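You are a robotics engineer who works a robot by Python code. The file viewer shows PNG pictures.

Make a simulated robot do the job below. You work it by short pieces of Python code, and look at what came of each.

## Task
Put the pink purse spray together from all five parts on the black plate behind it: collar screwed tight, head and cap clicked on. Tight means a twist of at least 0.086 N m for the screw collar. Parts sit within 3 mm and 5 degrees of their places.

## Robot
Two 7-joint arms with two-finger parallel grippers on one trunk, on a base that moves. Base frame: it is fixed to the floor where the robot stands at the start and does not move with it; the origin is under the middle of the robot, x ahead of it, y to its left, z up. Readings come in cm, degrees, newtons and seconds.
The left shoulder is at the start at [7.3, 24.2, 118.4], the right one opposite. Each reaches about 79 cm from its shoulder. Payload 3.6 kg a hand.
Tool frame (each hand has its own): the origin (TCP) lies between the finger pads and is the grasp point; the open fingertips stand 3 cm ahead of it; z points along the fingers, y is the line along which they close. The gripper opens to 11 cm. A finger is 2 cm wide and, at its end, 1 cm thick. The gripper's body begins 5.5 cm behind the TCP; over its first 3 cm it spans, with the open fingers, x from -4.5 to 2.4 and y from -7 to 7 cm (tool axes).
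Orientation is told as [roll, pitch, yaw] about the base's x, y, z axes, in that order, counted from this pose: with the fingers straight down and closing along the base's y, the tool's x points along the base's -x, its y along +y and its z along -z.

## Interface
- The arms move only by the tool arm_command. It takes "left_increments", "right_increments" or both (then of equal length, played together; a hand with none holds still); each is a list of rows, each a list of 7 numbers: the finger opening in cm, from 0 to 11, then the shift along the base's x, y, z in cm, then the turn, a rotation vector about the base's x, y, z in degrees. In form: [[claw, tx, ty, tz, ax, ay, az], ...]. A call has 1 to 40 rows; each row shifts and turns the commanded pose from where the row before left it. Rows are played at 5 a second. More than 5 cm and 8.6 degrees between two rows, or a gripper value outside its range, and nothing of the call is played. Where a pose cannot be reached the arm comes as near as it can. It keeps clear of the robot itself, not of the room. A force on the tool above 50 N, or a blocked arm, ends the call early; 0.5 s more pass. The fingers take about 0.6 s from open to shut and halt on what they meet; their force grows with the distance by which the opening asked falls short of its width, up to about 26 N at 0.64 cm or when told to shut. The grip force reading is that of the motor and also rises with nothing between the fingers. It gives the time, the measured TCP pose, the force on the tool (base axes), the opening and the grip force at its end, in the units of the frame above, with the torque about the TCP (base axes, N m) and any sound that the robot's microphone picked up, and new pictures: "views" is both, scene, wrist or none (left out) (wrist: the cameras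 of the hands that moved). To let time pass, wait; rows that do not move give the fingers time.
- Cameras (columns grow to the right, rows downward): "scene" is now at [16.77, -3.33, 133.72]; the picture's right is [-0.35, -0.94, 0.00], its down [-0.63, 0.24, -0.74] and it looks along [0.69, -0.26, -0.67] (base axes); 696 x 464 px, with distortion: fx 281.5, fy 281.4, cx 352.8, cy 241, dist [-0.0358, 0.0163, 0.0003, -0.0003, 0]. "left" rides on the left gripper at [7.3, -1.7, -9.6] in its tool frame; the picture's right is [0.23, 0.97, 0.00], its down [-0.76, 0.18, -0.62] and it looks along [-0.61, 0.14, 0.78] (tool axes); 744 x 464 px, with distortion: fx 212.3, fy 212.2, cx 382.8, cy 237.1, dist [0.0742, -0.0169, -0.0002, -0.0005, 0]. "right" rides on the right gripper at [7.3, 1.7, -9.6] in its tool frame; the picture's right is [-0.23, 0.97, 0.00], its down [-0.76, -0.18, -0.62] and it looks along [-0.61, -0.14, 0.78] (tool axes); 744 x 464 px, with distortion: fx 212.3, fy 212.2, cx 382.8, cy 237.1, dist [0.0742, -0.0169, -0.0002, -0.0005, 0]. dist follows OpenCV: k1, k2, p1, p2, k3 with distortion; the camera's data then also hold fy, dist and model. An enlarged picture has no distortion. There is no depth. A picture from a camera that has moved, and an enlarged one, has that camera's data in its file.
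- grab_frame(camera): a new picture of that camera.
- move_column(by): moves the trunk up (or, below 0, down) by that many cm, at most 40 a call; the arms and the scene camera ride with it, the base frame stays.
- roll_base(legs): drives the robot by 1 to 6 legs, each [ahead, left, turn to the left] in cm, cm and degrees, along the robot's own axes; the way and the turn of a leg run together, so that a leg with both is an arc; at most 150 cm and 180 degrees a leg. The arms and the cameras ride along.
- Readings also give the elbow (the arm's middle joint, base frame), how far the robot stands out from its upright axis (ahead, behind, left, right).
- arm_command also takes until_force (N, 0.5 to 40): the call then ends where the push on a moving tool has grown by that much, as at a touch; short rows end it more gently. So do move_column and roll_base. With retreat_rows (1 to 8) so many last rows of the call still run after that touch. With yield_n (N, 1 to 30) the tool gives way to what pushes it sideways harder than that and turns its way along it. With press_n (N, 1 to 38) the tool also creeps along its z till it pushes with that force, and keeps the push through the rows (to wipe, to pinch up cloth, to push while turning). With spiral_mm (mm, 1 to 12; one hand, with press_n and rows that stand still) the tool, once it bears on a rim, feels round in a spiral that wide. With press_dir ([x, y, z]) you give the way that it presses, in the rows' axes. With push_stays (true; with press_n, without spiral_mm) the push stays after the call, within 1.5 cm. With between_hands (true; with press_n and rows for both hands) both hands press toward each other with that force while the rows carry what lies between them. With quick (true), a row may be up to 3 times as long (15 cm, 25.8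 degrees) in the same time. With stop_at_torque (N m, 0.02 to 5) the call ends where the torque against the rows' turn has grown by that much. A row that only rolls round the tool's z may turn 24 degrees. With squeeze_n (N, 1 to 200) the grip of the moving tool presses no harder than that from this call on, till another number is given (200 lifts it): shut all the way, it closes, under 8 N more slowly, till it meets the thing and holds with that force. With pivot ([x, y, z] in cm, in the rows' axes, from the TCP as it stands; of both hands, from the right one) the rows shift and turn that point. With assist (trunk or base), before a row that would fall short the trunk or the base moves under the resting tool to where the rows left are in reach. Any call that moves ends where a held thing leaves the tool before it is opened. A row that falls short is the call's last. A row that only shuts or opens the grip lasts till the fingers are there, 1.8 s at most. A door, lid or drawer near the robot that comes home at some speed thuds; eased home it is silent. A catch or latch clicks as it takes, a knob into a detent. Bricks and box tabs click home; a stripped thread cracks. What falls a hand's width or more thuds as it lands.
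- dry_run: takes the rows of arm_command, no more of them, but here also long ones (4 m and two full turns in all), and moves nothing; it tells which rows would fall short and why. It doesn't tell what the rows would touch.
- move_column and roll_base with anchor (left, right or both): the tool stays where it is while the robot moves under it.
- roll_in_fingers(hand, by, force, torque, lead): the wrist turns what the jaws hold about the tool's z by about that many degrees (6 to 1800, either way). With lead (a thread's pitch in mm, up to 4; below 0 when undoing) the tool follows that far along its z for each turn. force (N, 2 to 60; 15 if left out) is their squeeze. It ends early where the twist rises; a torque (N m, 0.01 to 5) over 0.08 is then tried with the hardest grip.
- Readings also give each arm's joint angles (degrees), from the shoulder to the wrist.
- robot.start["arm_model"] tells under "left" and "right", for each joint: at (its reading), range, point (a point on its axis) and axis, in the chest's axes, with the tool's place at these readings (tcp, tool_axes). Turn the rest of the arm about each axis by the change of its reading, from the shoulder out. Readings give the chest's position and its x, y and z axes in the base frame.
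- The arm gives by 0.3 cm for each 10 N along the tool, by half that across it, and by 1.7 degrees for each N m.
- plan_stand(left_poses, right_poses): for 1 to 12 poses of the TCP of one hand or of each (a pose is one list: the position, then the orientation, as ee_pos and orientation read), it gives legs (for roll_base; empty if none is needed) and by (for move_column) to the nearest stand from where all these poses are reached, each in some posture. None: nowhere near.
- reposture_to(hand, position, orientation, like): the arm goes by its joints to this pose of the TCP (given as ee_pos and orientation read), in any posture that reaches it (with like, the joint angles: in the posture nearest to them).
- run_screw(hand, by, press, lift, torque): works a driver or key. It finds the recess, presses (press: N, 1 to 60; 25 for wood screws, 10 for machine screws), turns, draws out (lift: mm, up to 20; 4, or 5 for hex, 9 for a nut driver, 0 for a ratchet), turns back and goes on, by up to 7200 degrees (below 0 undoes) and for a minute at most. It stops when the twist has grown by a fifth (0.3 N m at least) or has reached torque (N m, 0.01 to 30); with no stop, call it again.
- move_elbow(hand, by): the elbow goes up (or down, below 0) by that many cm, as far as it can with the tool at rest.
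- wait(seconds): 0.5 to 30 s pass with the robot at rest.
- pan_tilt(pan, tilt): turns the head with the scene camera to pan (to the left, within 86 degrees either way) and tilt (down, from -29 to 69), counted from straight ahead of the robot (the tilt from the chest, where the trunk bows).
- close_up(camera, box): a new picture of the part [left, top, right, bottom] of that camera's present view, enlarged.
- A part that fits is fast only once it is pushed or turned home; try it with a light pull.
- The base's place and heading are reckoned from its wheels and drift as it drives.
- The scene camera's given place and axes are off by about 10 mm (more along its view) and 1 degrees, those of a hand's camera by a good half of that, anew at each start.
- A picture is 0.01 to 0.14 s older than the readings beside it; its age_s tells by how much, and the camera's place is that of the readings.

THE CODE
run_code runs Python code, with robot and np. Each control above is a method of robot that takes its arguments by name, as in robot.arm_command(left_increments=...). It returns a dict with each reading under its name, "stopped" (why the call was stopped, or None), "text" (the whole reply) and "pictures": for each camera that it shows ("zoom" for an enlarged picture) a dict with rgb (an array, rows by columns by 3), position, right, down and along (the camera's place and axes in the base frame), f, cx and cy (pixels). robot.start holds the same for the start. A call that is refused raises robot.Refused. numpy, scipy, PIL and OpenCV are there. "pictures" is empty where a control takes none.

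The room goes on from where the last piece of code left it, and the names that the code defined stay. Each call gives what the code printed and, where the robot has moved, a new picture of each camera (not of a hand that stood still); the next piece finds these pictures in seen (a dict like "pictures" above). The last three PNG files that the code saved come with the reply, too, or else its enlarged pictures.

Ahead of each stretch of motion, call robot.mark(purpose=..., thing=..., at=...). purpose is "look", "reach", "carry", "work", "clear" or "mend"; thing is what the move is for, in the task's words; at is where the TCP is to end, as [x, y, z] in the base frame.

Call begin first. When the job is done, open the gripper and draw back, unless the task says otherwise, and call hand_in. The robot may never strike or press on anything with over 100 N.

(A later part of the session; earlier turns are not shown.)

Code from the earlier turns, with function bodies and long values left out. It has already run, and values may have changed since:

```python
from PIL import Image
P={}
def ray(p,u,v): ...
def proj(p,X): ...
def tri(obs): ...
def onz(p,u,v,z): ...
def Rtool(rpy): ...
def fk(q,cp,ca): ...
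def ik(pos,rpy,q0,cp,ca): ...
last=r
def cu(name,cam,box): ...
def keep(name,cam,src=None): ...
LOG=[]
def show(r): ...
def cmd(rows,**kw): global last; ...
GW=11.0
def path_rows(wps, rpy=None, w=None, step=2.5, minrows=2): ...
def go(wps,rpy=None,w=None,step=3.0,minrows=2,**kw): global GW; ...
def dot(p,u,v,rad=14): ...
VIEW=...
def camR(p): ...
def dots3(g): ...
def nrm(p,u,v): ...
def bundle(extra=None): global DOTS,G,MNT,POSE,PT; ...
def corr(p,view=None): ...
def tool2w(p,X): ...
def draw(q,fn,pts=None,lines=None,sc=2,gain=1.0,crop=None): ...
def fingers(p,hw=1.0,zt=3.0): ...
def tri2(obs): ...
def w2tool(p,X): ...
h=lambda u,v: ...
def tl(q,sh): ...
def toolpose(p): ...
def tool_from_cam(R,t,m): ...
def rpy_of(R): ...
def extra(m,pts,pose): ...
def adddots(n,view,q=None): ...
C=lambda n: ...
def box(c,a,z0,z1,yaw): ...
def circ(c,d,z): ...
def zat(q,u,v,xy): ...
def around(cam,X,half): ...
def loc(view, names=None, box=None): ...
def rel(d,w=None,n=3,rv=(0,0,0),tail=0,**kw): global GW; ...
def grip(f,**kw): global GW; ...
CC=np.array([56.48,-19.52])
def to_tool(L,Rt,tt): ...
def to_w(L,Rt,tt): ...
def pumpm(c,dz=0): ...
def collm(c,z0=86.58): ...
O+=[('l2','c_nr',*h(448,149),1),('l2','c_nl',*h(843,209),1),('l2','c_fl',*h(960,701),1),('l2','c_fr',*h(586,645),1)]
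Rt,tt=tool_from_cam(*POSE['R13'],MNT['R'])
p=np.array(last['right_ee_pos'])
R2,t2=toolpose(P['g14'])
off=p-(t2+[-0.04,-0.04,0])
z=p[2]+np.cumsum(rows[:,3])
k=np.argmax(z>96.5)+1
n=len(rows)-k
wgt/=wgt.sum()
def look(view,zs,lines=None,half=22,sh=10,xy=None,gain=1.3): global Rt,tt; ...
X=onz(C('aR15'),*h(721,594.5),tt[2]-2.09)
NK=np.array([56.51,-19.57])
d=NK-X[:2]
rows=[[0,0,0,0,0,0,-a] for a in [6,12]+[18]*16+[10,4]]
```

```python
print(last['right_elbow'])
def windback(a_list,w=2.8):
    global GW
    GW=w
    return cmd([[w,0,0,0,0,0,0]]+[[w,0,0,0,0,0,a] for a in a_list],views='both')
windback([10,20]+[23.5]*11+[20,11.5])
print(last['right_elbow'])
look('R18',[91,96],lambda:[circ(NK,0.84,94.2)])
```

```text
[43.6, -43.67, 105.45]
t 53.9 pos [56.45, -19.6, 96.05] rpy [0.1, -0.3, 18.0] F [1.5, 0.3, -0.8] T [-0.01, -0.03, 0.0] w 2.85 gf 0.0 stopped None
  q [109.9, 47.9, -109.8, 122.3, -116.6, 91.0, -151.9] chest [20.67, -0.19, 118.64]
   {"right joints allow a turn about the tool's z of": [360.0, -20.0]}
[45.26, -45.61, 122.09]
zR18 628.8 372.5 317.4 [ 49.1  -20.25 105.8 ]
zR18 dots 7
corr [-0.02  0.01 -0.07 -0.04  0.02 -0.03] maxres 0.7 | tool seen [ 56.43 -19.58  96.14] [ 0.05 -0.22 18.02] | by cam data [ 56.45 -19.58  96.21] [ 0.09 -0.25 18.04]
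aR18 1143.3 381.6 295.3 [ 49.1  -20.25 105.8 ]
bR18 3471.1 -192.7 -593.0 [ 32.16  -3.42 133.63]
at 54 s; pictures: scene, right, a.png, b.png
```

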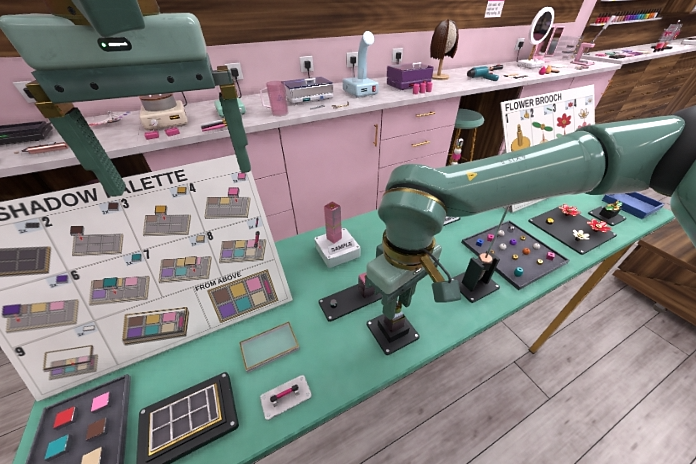

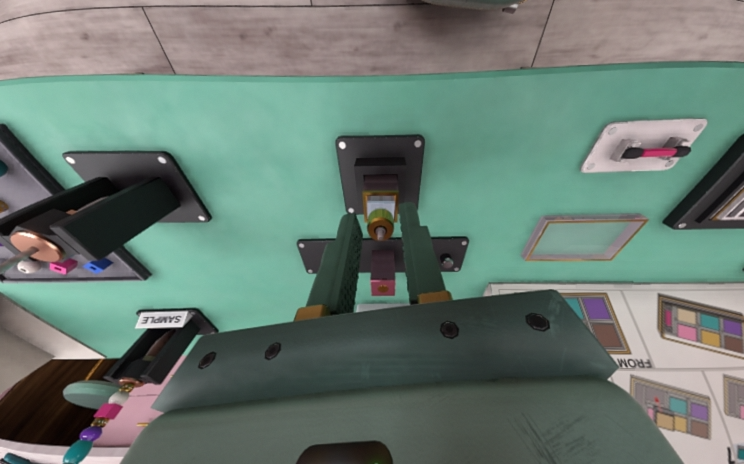

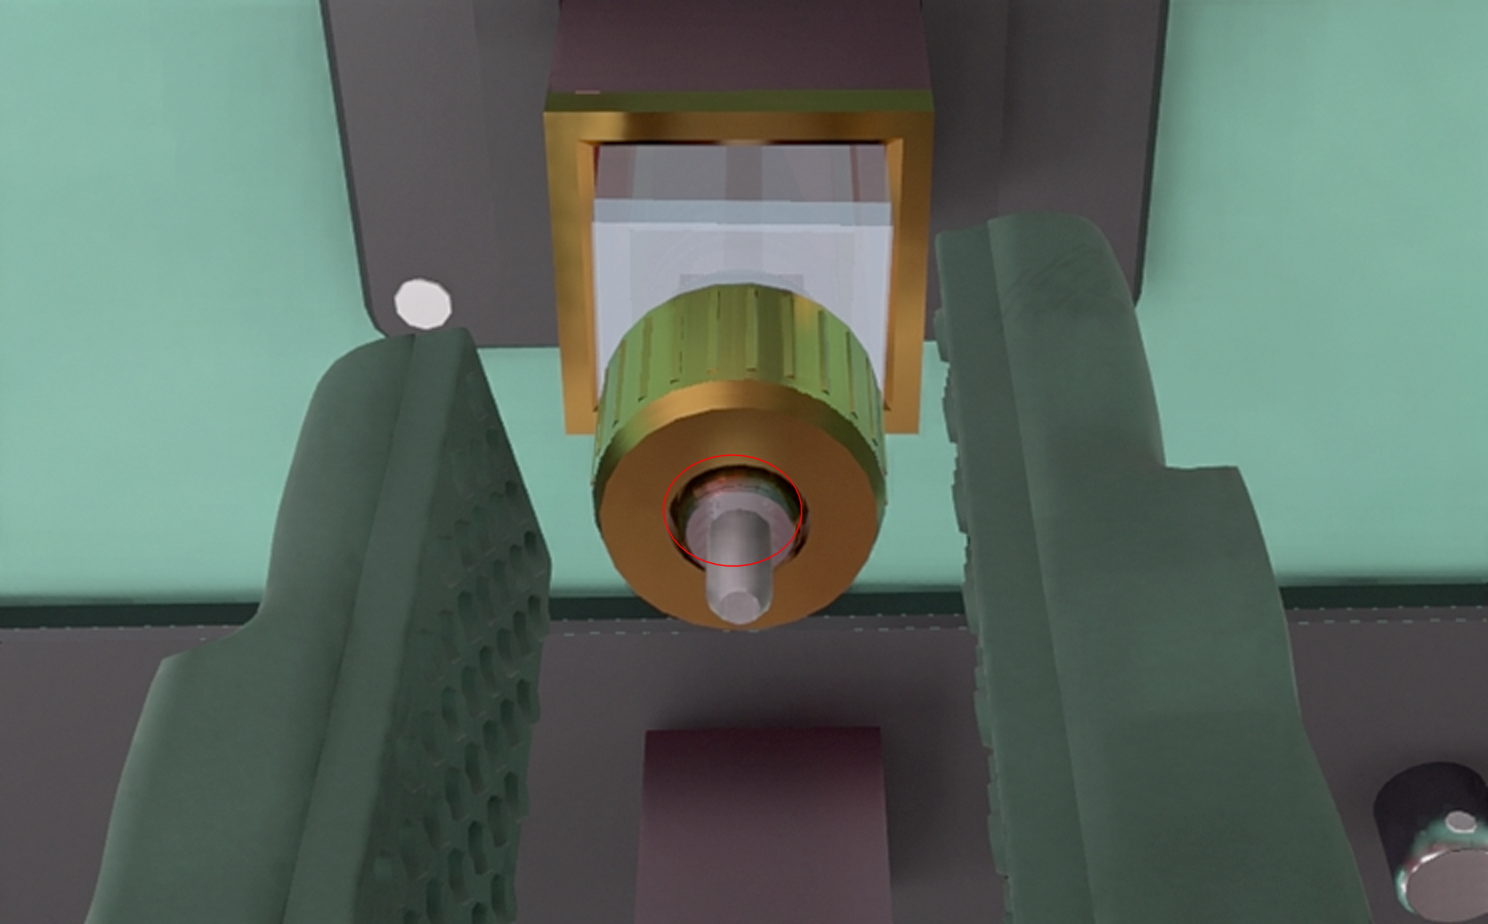

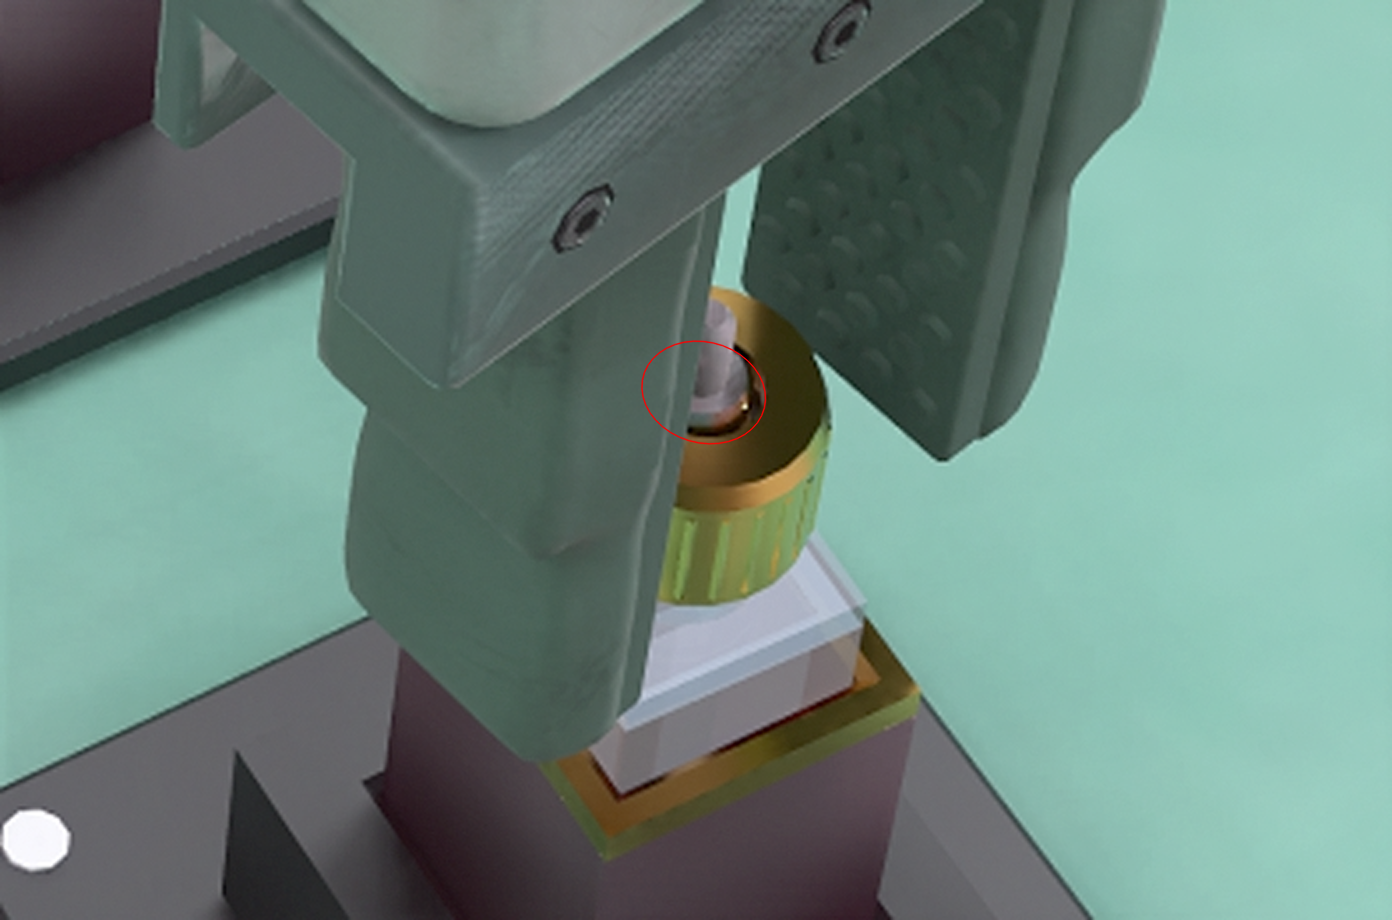

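```python
GW=0
cmd([[0,0.05,0.03,0.05,0,0,0],[0,0,0,0,0,0,0]],squeeze_n=9)
rows=[[0,0,0,0,0,0,-a] for a in [6,12]+[16]*12+[10]*10+[6,4]]
cmd(rows,press_n=3,stop_at_torque=0.08,views='both')
look('R19',[91,96],lambda:[circ(NK,0.84,94.0)])
```

```text
t 55.2 pos [56.42, -19.62, 96.31] rpy [0.1, -0.1, 18.1] F [-1.5, 0.5, 1.0] T [0.02, 0.03, 0.03] w 1.74 gf 7.5 stopped None
  q [110.0, 47.8, -109.7, 122.0, -116.3, 91.2, -152.5] chest [20.65, -0.17, 118.64]
   {"right joints allow a turn about the tool's z of": [360.0, -20.0]}
t 60.8 pos [56.49, -19.69, 96.03] rpy [0.4, -0.2, 57.8] F [-1.2, -1.0, 0.7] T [0.04, 0.04, 0.02] w 1.74 gf 8.2 stopped None
  q [69.7, 45.9, -62.3, 121.9, -152.4, 132.7, 142.7] chest [20.65, -0.17, 118.64]
   {"right joints allow a turn about the tool's z of": [40.0, -340.0]}
zR19 524.0 495.0 303.2 [ 51.32 -24.78 105.56]
zR19 dots 6
corr [-0.03 -0.05  0.06 -0.02 -0.01  0.16] maxres 1.6 | tool seen [ 56.48 -19.59  96.03] [ 0.18 -0.24 57.99] | by cam data [ 56.52 -19.55  95.97] [ 0.2  -0.25 57.83]
aR19 1117.4 384.2 283.6 [ 51.32 -24.78 105.56]
bR19 3378.0 -178.2 -564.7 [ 32.13  -3.4  133.64]
at 61 s; pictures: scene, right, a.png, b.png
```

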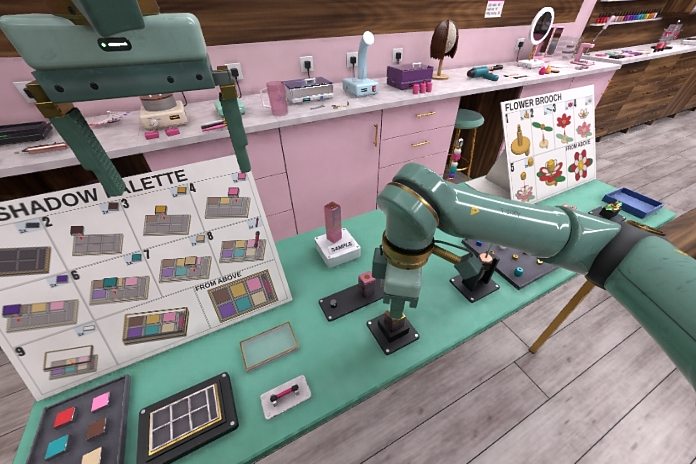

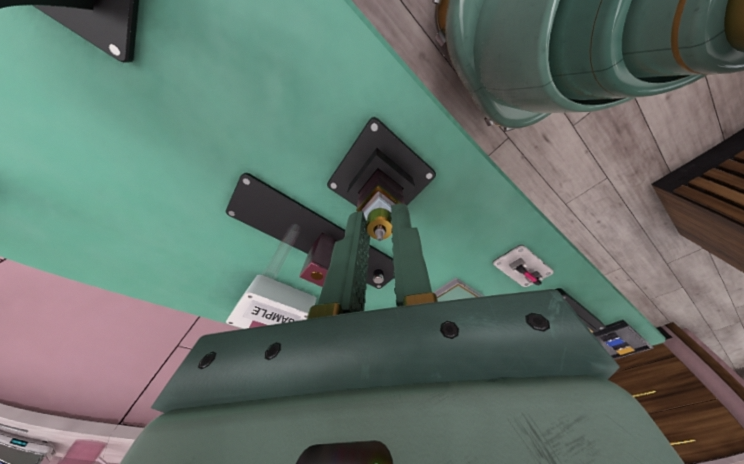

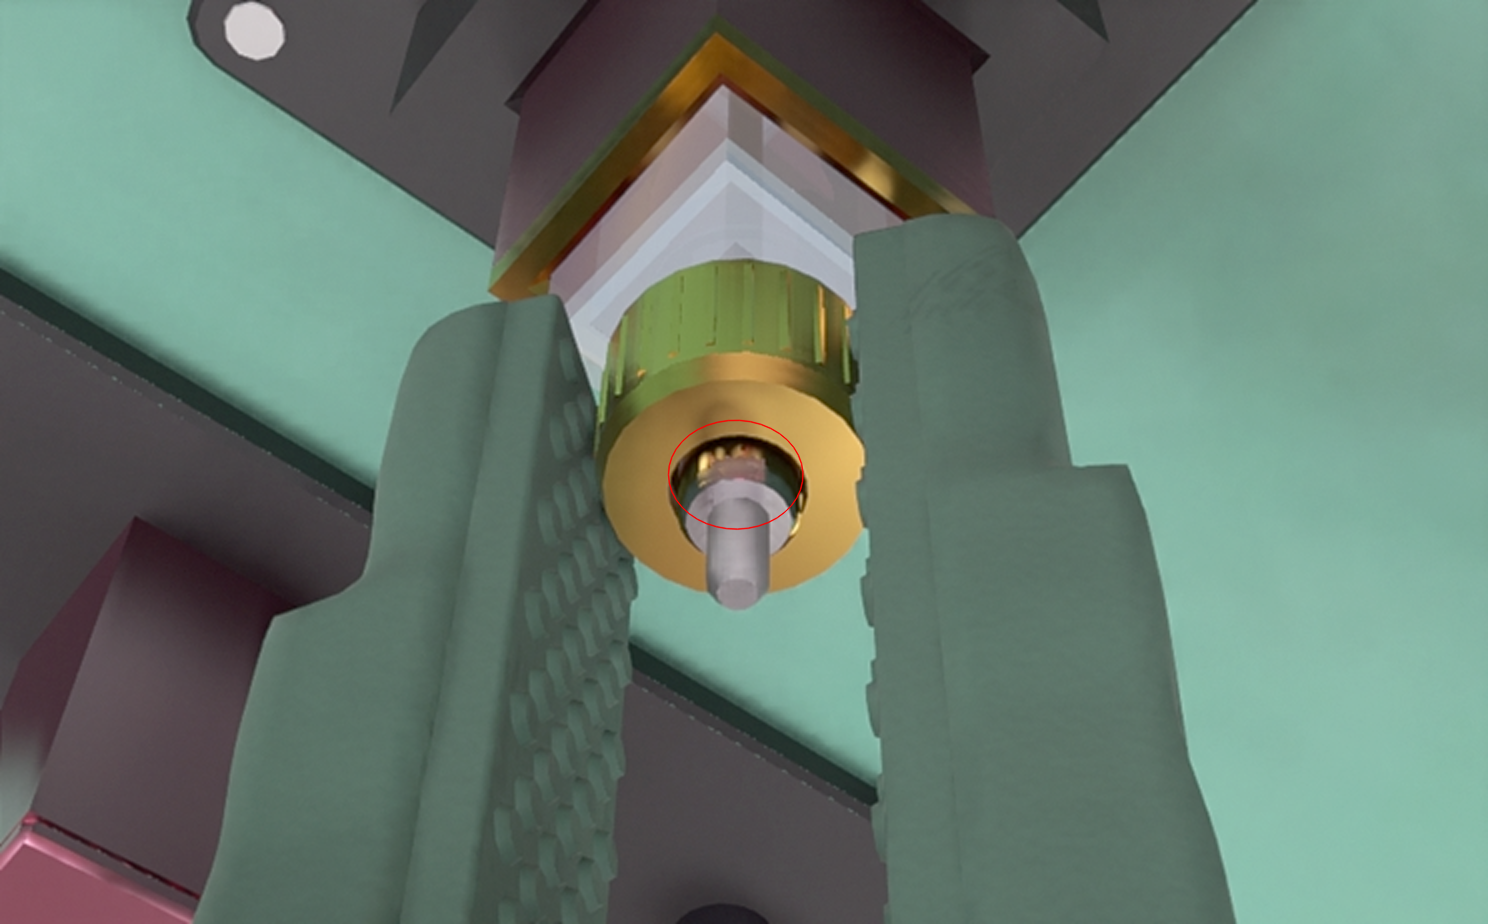

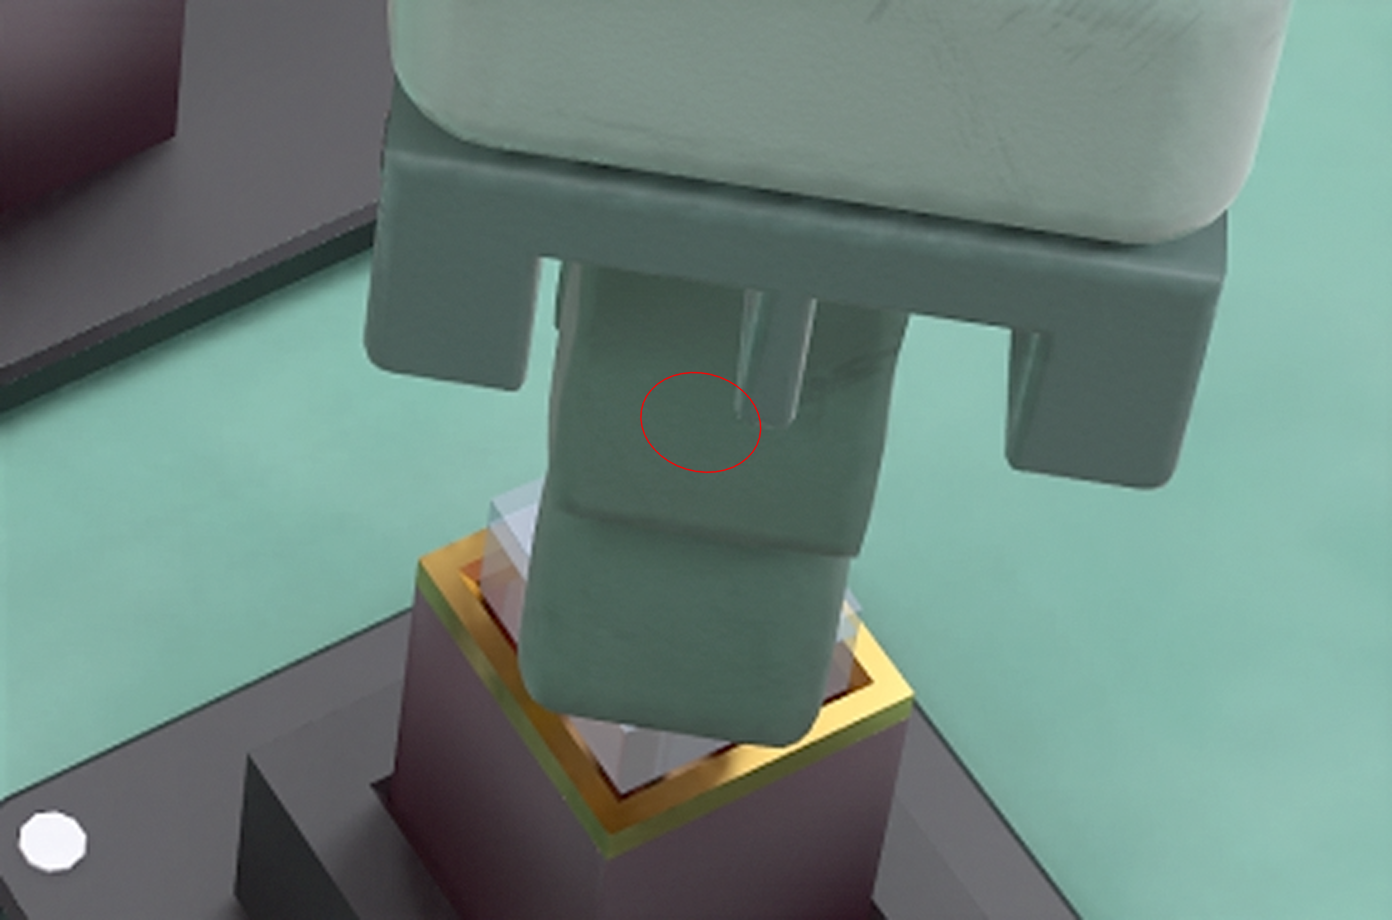

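```python
windback([10,20]+[23.5]*11+[20,11.5])
GW=0
cmd([[0,0.0,0.0,0.1,0,0,0],[0,0,0,0,0,0,0]],squeeze_n=10,views='wrist')
cu('k0','right',[345,195,415,255])
rows=[[0,0,0,0,0,0,-a] for a in [5]+[10]*30+[5]]
cmd(rows,press_n=3,stop_at_torque=0.08,views='both')
cu('k1','right',[345,195,415,255])
look('R20',[91,96],lambda:[circ(NK,0.84,93.9)])
Image.fromarray(np.hstack([P['k0']['rgb'],P['k1']['rgb']])).save('c.png')
```

```text
t 64.5 pos [56.54, -19.7, 95.98] rpy [0.3, -0.2, 18.1] F [0.0, 0.3, 0.2] T [0.01, 0.0, -0.01] w 2.78 gf 0.1 stopped None
  q [110.9, 47.7, -111.1, 122.0, -115.6, 89.6, -152.0] chest [20.69, -0.17, 118.58]
   {"right joints allow a turn about the tool's z of": [360.0, -20.0]}
t 65.3 pos [56.5, -19.67, 96.08] rpy [0.3, -0.1, 17.8] F [0.5, 0.6, -0.4] T [0.05, 0.06, 0.0] w 1.75 gf 5.3 stopped None
  q [111.0, 47.7, -111.0, 122.1, -115.4, 89.8, -151.7] chest [20.69, -0.17, 118.58]
   {"right joints allow a turn about the tool's z of": [360.0, -20.0]}
k0 1636.1 393.5 323.7 [ 49.17 -20.15 105.74]
t 72.1 pos [56.52, -19.61, 95.88] rpy [0.0, -0.3, 67.9] F [-1.3, -0.8, 0.8] T [0.03, 0.06, 0.04] w 1.76 gf 10.2 stopped None
  q [72.3, 46.7, -65.6, 122.0, -149.2, 129.2, 135.7] chest [20.68, -0.17, 118.58]
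   {"right joints allow a turn about the tool's z of": [50.0, -330.0]}
k1 1636.1 393.5 323.7 [ 52.43 -25.69 105.54]
zR20 530.1 510.9 303.9 [ 52.43 -25.69 105.54]
zR20 dots 6
corr [-0.15  0.09 -0.04  0.02 -0.01  0.16] maxres 1.6 | tool seen [ 56.49 -19.57  95.89] [ 0.08 -0.08 67.91] | by cam data [ 56.66 -19.68  95.93] [ 0.07 -0.06 67.75]
aR20 1117.4 368.3 278.2 [ 52.43 -25.69 105.54]
bR20 3378.0 -178.2 -564.7 [ 32.17  -3.4  133.57]
at 72 s; pictures: scene, right, a.png, b.png, c.png
```

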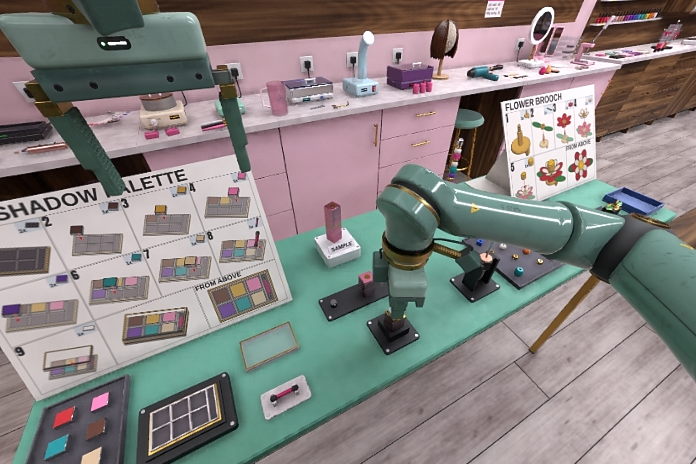

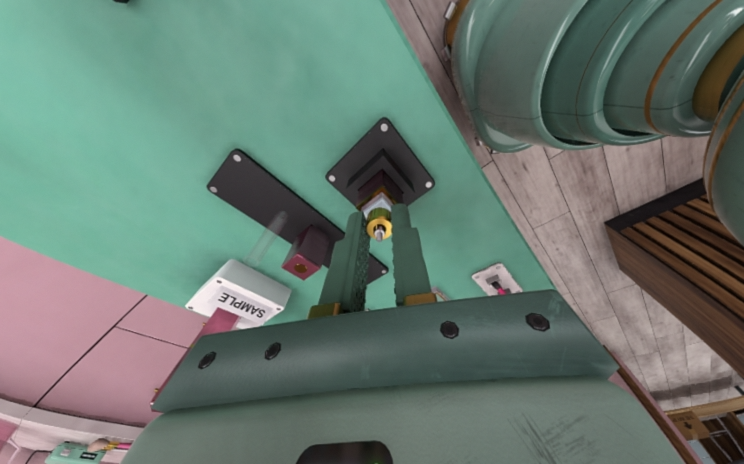

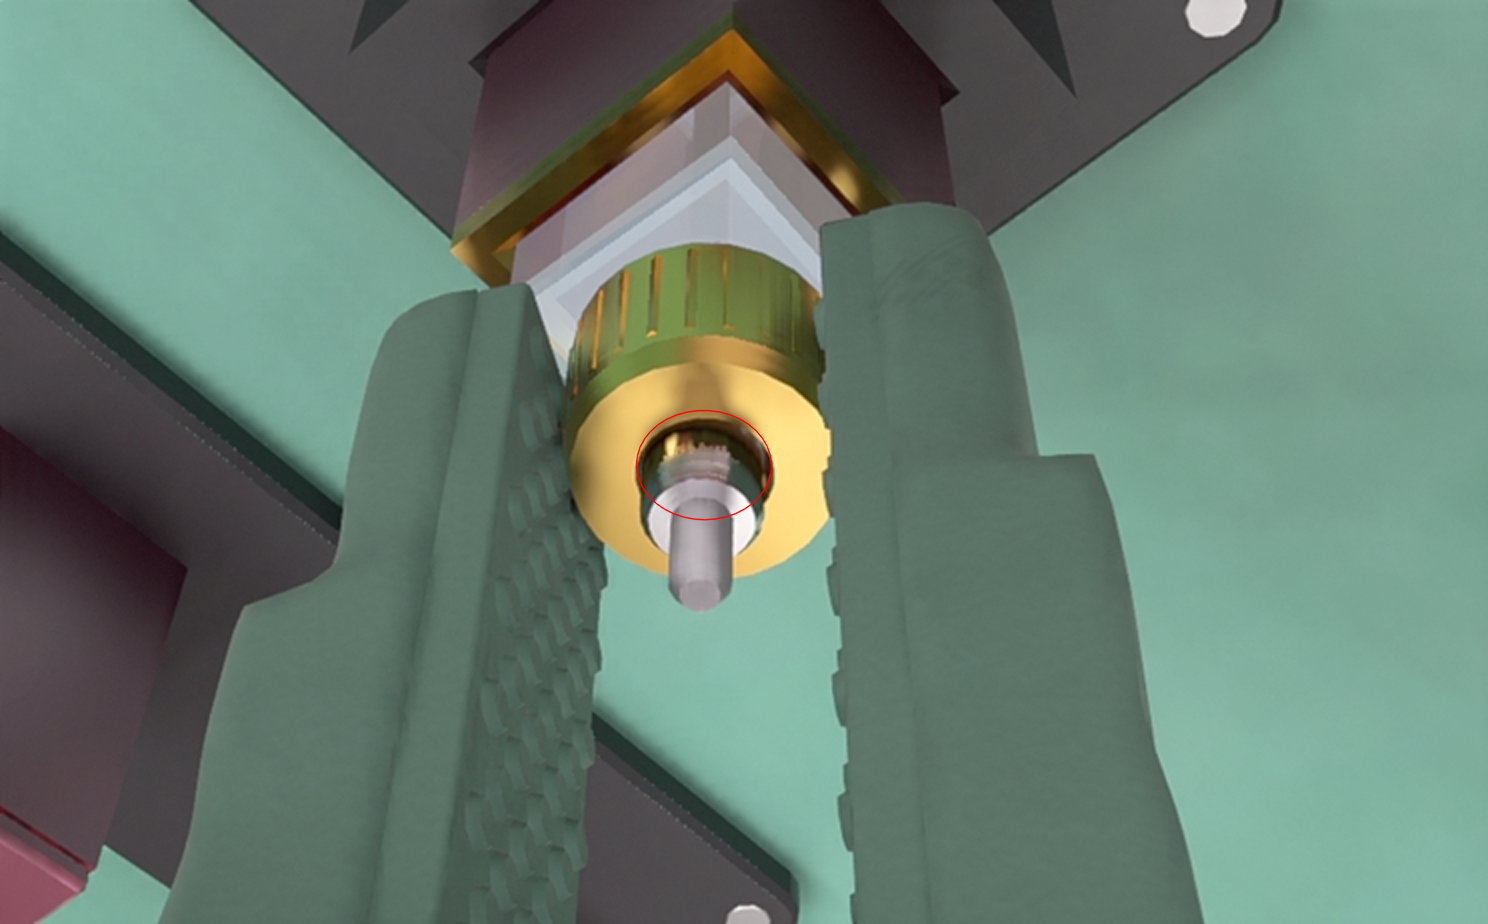

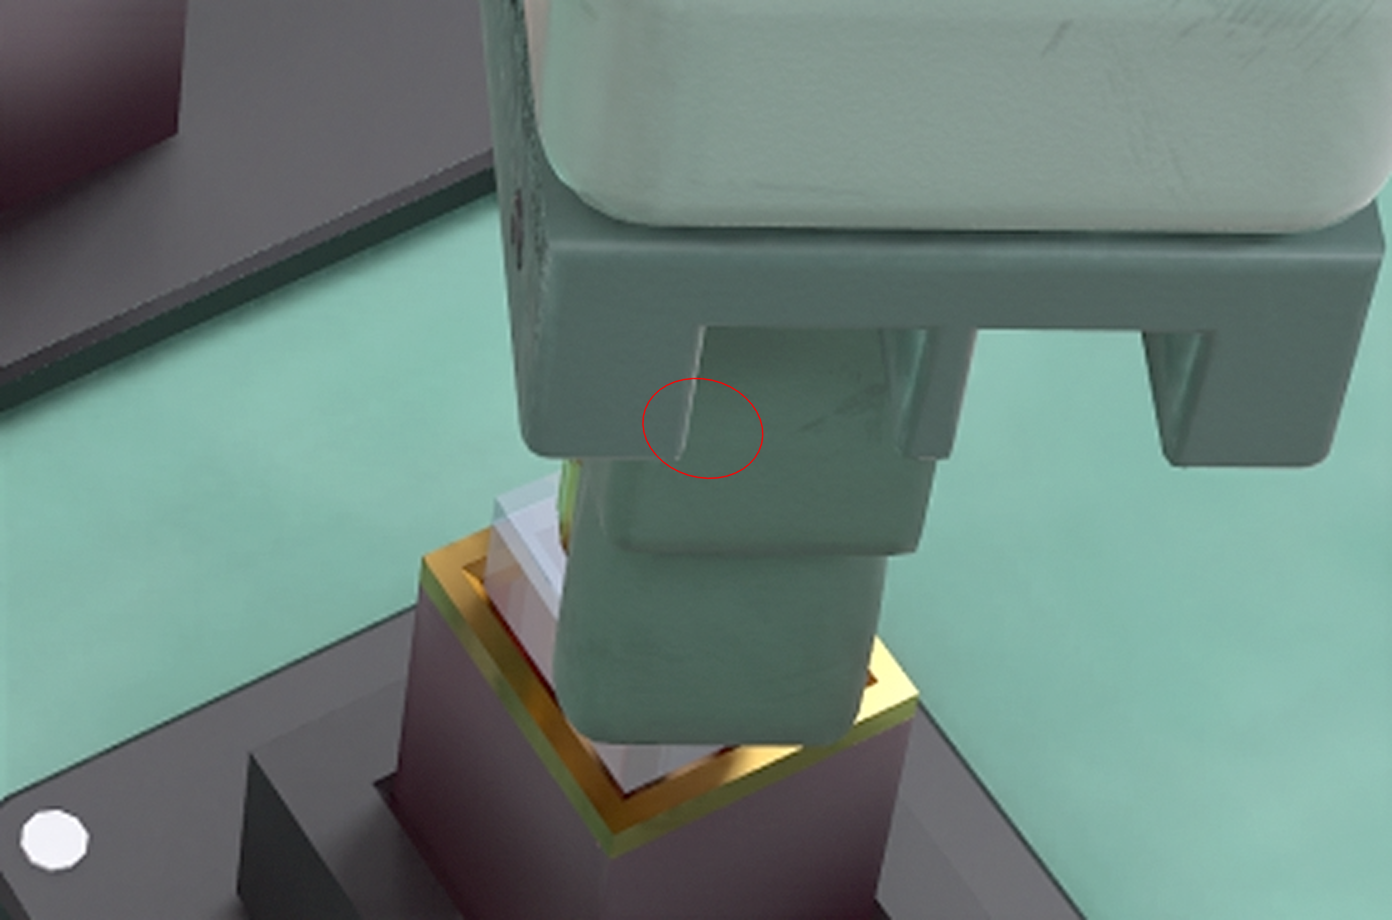

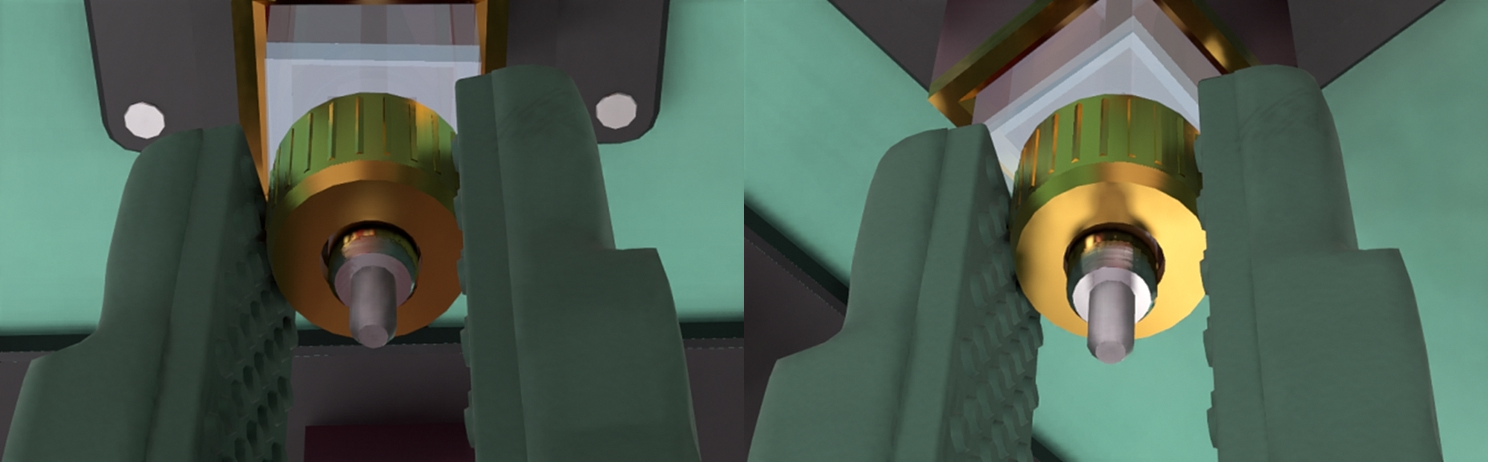

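```python
rows=[[0,0,0,0,0,0,-4]]*11
print(robot.dry_run(right_increments=rows)['text'])
cmd(rows,press_n=3,stop_at_torque=0.08,squeeze_n=15,views='both')
cu('k2','right',[345,195,415,255])
Image.fromarray(np.hstack([P['k1']['rgb'],P['k2']['rgb']])).save('c.png')
print(last['text'])
```

```text
every row is in reach
t 74.7 pos [56.53, -19.59, 95.86] rpy [-0.2, 0.2, 23.8] F [-0.9, -0.2, 2.6] T [0.01, -0.01, 0.02] w 1.74 gf 14.9 stopped None
  q [66.4, 44.2, -58.4, 121.9, -158.5, 138.5, 172.1] chest [20.68, -0.18, 118.58]
   {"right joints allow a turn about the tool's z of": [0.0, -360.0]}
k2 1636.1 393.5 323.7 [ 49.38 -20.95 105.54]
clock: 74.7
left_ee_pos: [62.79, 4.33, 122.9]
left_orientation: [0.0, -0.2, 0.1]
left_contact_force: [0.0, -0.5, -0.2]
left_torque: [-0.01, 0.03, 0.0]
left_gripper_width: 10.98
left_grip_force: 0.0
left_joint angles: [126.6, 13.9, -86.3, 77.2, 164.2, -133.4, 117.0]
left_elbow: [49.87, 28.9, 133.08]
right_ee_pos: [56.53, -19.59, 95.86]
right_orientation: [-0.2, 0.2, 23.8]
right_contact_force: [-0.9, -0.2, 2.6]
right_torque: [0.01, -0.01, 0.02]
right_gripper_width: 1.74
right_grip_force: 14.9
right_joint angles: [66.4, 44.2, -58.4, 121.9, -158.5, 138.5, 172.1]
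right_elbow: [43.9, -44.12, 106.74]
right joints allow a turn about the tool's z of: [0.0, -360.0]
trunk travel left (down, up): [-29.9, 46.4]
robot x, y, heading: [15.61, 0.21, 0.2]
stands out: [53.3, 29.4, 35.3, 51.5]
chest position: [20.68, -0.18, 118.58]
chest axes: [[0.9888, -0.001, -0.1489], [0.001, 1.0, 0.0001], [0.1489, -0.0002, 0.9888]]
head pan, tilt: [-20.5, 42.2]
at 75 s; pictures: scene, right, c.png
```

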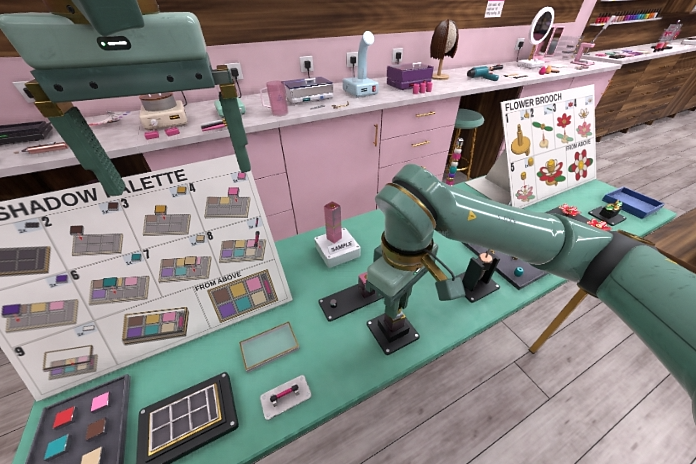

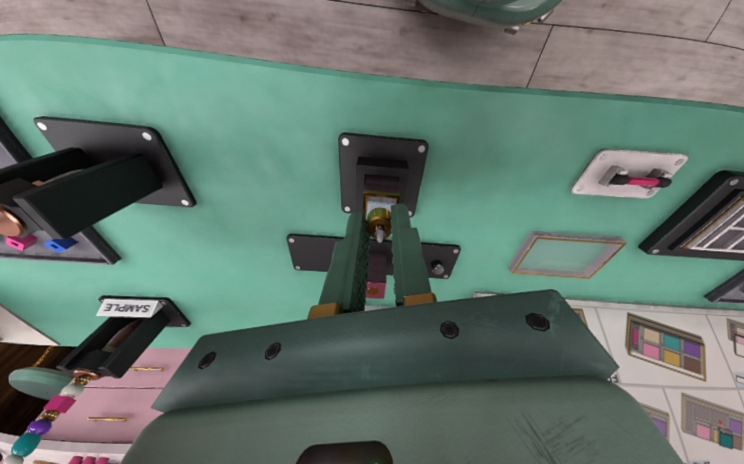

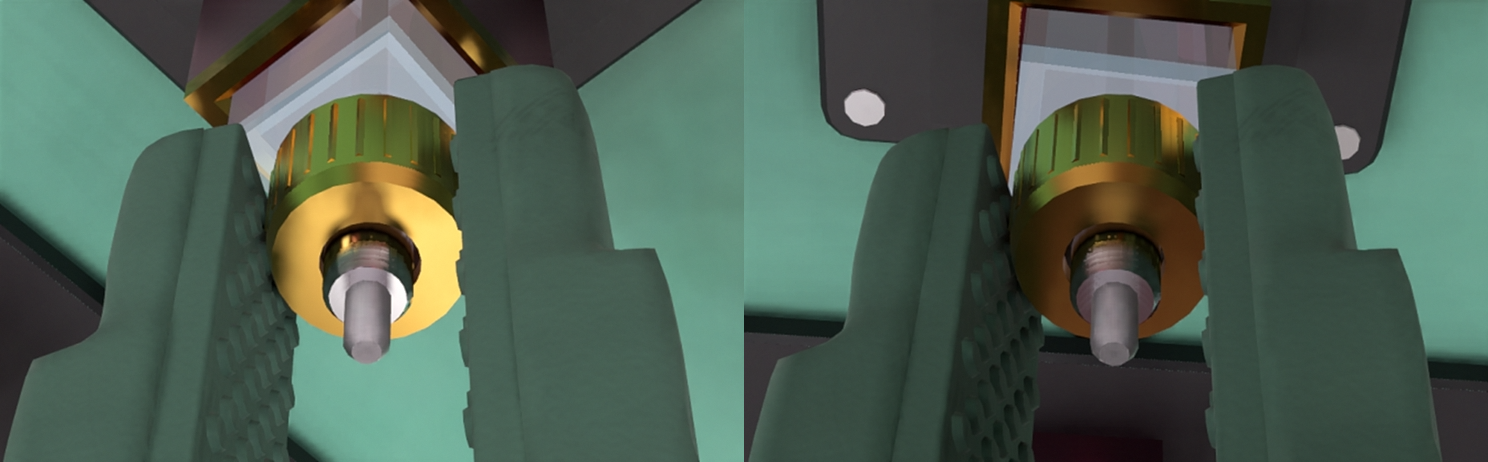

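```python
windback([10,20]+[23.5]*12+[20,14,8])
GW=0
cmd([[0,0.0,0.0,0.08,0,0,0],[0,0,0,0,0,0,0]],squeeze_n=14,views='wrist')
cu('k3','right',[345,195,415,255])
rows=[[0,0,0,0,0,0,-5]]*40
cmd(rows,press_n=3,stop_at_torque=0.08,views='both')
cu('k4','right',[345,195,415,255])
Image.fromarray(np.hstack([P['k3']['rgb'],P['k4']['rgb']])).save('c.png')
```

```text
t 79.0 pos [56.38, -19.65, 95.64] rpy [0.1, -0.2, 18.1] F [-0.3, -0.4, 0.2] T [-0.02, 0.0, -0.01] w 2.84 gf 0.1 stopped None
  q [110.8, 47.6, -111.5, 122.2, -115.9, 89.2, -151.4] chest [20.69, -0.17, 118.58]
   {"right joints allow a turn about the tool's z of": [350.0, -20.0]}
t 80.2 pos [56.5, -19.58, 95.81] rpy [0.2, -0.1, 18.1] F [-1.0, 0.6, 0.0] T [0.01, 0.03, 0.0] w 1.74 gf 12.9 stopped None
  q [111.0, 47.5, -111.4, 122.1, -115.6, 89.5, -151.6] chest [20.69, -0.18, 118.58]
   {"right joints allow a turn about the tool's z of": [350.0, -20.0]}
k3 1636.1 393.5 323.7 [ 49.22 -20.28 105.46]
t 86.3 pos [56.42, -19.63, 95.7] rpy [-0.3, -0.1, -104.3] F [-1.4, -0.5, 0.1] T [0.03, 0.03, -0.04] w 1.6 gf 13.4 stopped stopped in row 26 (right hand): the torque grew by the amount asked; the commanded pose is now the measured one
  q [97.6, 49.3, -96.0, 121.6, -125.6, 102.3, -35.1] chest [20.67, -0.17, 118.58]
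   {"right joints allow a turn about the tool's z of": [230.0, -140.0], 'stopped in row 26 (right hand)': 'the torque grew by the amount asked; the commanded pose is now the measured one'}
k4 1636.1 393.5 323.7 [ 60.18 -12.98 105.33]
at 86 s; pictures: scene, right, c.png
```

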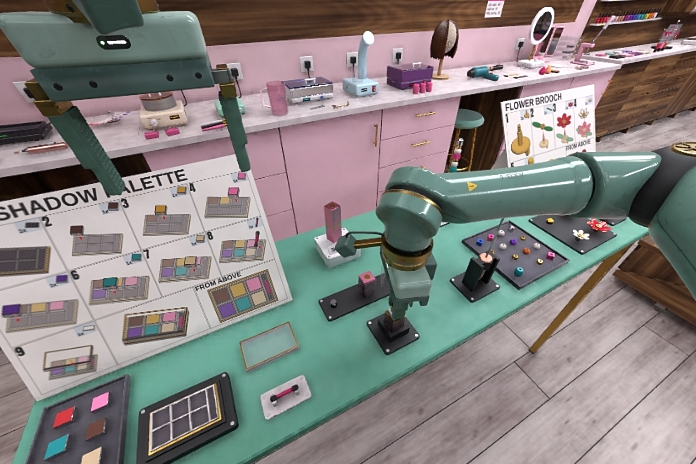

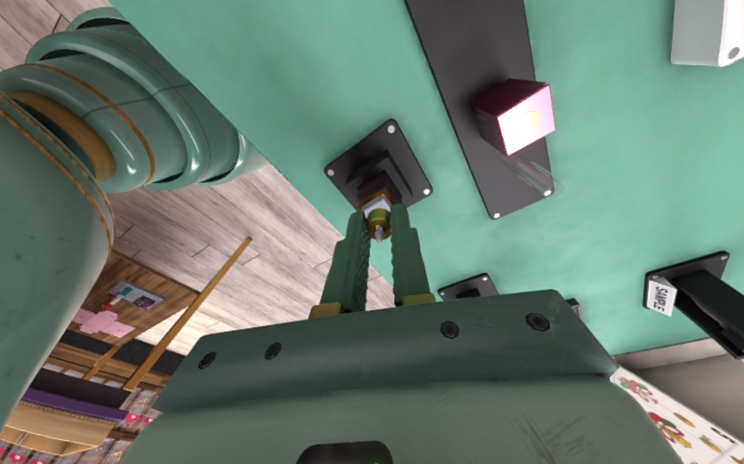

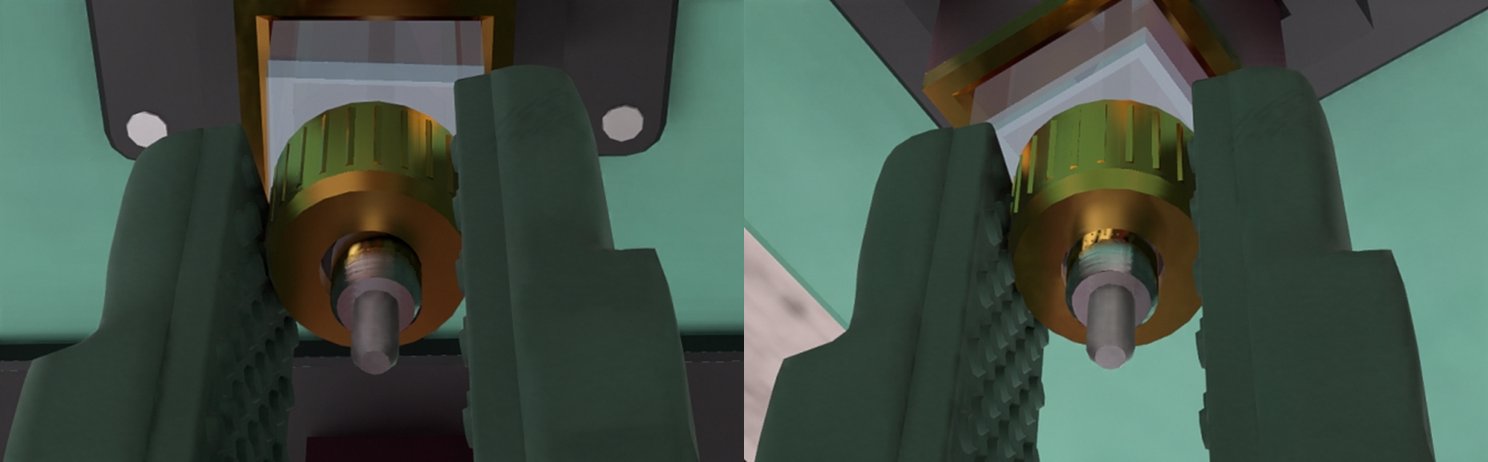

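```python
cmd([[0,0,0,0,0,0,0]]*3,squeeze_n=200,views='wrist')
print(last['text'])
cu('k5','right',[345,195,415,255])
Image.fromarray(np.hstack([P['k4']['rgb'],P['k5']['rgb']])).save('c.png')
print([ (r['clock'],r['right_torque'][2]) for r in LOG])
```

```text
t 86.9 pos [56.4, -19.61, 95.69] rpy [-0.2, -0.1, -104.3] F [0.5, -0.3, 1.1] T [-0.03, 0.04, 0.01] w 1.62 gf 26.3 stopped None
  q [97.6, 49.3, -96.0, 121.7, -125.7, 102.4, -34.9] chest [20.69, -0.18, 118.58]
   {'left_mean force': [0.0, -0.28, 0.07], 'right_mean force': [-0.32, -0.24, 1.4], "right joints allow a turn about the tool's z of": [230.0, -140.0]}
clock: 86.9
left_ee_pos: [62.84, 4.34, 122.95]
left_orientation: [0.0, -0.2, 0.1]
left_contact_force: [-0.3, -0.4, -0.2]
left_mean force: [0.0, -0.28, 0.07]
left_torque: [-0.03, -0.01, 0.0]
left_gripper_width: 10.98
left_grip_force: 0.1
left_joint angles: [126.6, 13.8, -86.3, 77.0, 164.2, -133.4, 116.9]
left_elbow: [49.87, 28.9, 133.08]
right_ee_pos: [56.4, -19.61, 95.69]
right_orientation: [-0.2, -0.1, -104.3]
right_contact_force: [0.5, -0.3, 1.1]
right_mean force: [-0.32, -0.24, 1.4]
right_torque: [-0.03, 0.04, 0.01]
right_gripper_width: 1.62
right_grip_force: 26.3
right_joint angles: [97.6, 49.3, -96.0, 121.7, -125.7, 102.4, -34.9]
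right_elbow: [45.08, -46.13, 117.7]
right joints allow a turn about the tool's z of: [230.0, -140.0]
trunk travel left (down, up): [-29.9, 46.4]
robot x, y, heading: [15.61, 0.21, 0.2]
stands out: [53.3, 29.4, 35.3, 52.4]
chest position: [20.69, -0.18, 118.58]
chest axes: [[0.9888, -0.0009, -0.1489], [0.001, 1.0, 0.0001], [0.1489, -0.0002, 0.9888]]
head pan, tilt: [-20.5, 42.2]
k5 1636.1 393.5 323.7 [ 60.15 -12.95 105.32]
[(5.6, -0.01), (6.9, -0.01), (8.5, -0.01), (9.4, 0.01), (10.8, 0.0), (13.5, -0.02), (17.6, -0.03), (18.1, 0.01), (20.6, -0.03), (21.8, 0.0), (22.7, -0.05), (26.0, 0.02), (28.1, -0.01), (32.8, 0.02), (33.3, -0.03), (36.3, -0.02), (37.4, -0.01), (38.4, -0.02), (42.2, -0.02), (45.3, 0.02), (49.6, 0.03), (53.9, 0.0), (55.2, 0.03), (60.8, 0.02), (64.5, -0.01), (65.3, 0.0), (72.1, 0.04), (74.7, 0.02), (79.0, -0.01), (80.2, 0.0), (86.3, -0.04), (86.9, 0.01)]
at 87 s; pictures: scene, c.png
```

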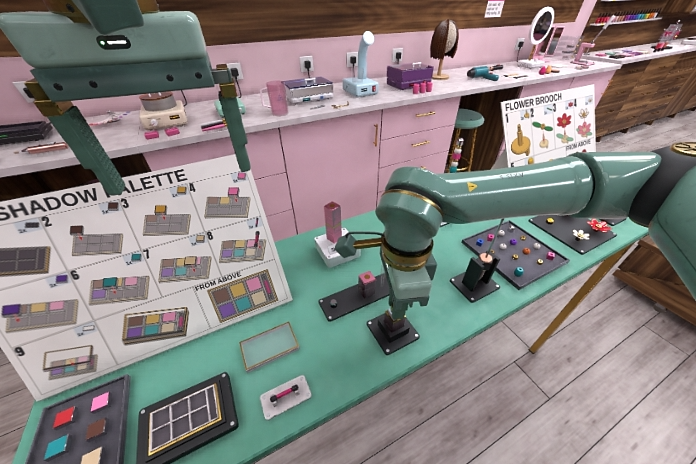

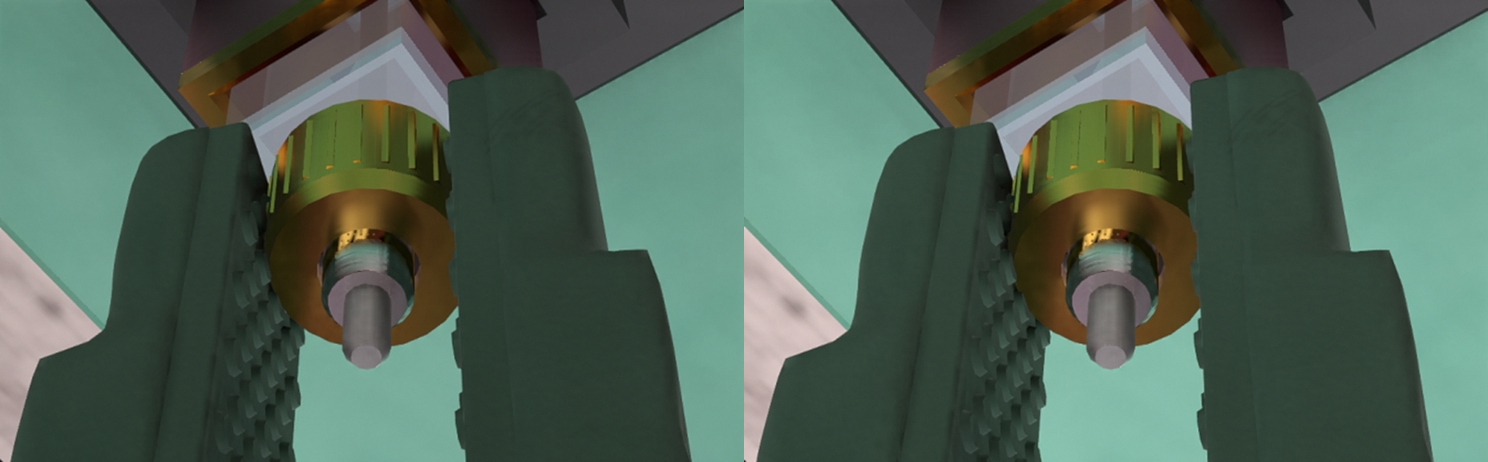

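```python
cmd([[0,0,0,0,0,0,-1.5]]*30,stop_at_torque=0.125,views='wrist')
cu('k6','right',[345,195,415,255])
Image.fromarray(np.hstack([P['k5']['rgb'],P['k6']['rgb']])).save('c.png')
print(last['text'])
```

```text
t 88.2 pos [56.41, -19.62, 95.71] rpy [-0.4, -0.4, -108.4] F [-0.6, -0.3, 1.3] T [-0.02, 0.07, 0.01] w 1.61 gf 26.3 stopped stopped in row 5 (right hand): the torque grew by the amount asked; the commanded pose is now the measured one
  q [97.2, 49.3, -95.4, 121.5, -125.9, 102.9, -31.4] chest [20.67, -0.17, 118.58]
   {"right joints allow a turn about the tool's z of": [230.0, -150.0], 'stopped in row 5 (right hand)': 'the torque grew by the amount asked; the commanded pose is now the measured one'}
k6 1636.1 393.5 323.7 [ 60.71 -13.15 105.22]
clock: 88.2
left_ee_pos: [62.83, 4.34, 122.95]
left_orientation: [0.0, -0.2, 0.1]
left_contact_force: [0.0, -1.2, -0.2]
left_torque: [-0.02, 0.0, 0.01]
left_gripper_width: 10.98
left_grip_force: 0.2
left_joint angles: [126.6, 13.8, -86.3, 77.0, 164.3, -133.4, 116.9]
left_elbow: [49.87, 28.9, 133.08]
right_ee_pos: [56.41, -19.62, 95.71]
right_orientation: [-0.4, -0.4, -108.4]
right_contact_force: [-0.6, -0.3, 1.3]
right_torque: [-0.02, 0.07, 0.01]
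right_gripper_width: 1.61
right_grip_force: 26.3
right_joint angles: [97.2, 49.3, -95.4, 121.5, -125.9, 102.9, -31.4]
right_elbow: [45.01, -46.0, 117.82]
right joints allow a turn about the tool's z of: [230.0, -150.0]
trunk travel left (down, up): [-29.9, 46.4]
robot x, y, heading: [15.61, 0.21, 0.2]
stands out: [53.3, 29.4, 35.3, 52.4]
chest position: [20.67, -0.17, 118.58]
chest axes: [[0.9889, -0.001, -0.1488], [0.001, 1.0, 0.0001], [0.1488, -0.0002, 0.9889]]
head pan, tilt: [-20.5, 42.2]
stopped in row 5 (right hand): the torque grew by the amount asked; the commanded pose is now the measured one
at 88 s; pictures: scene, right, c.png
```

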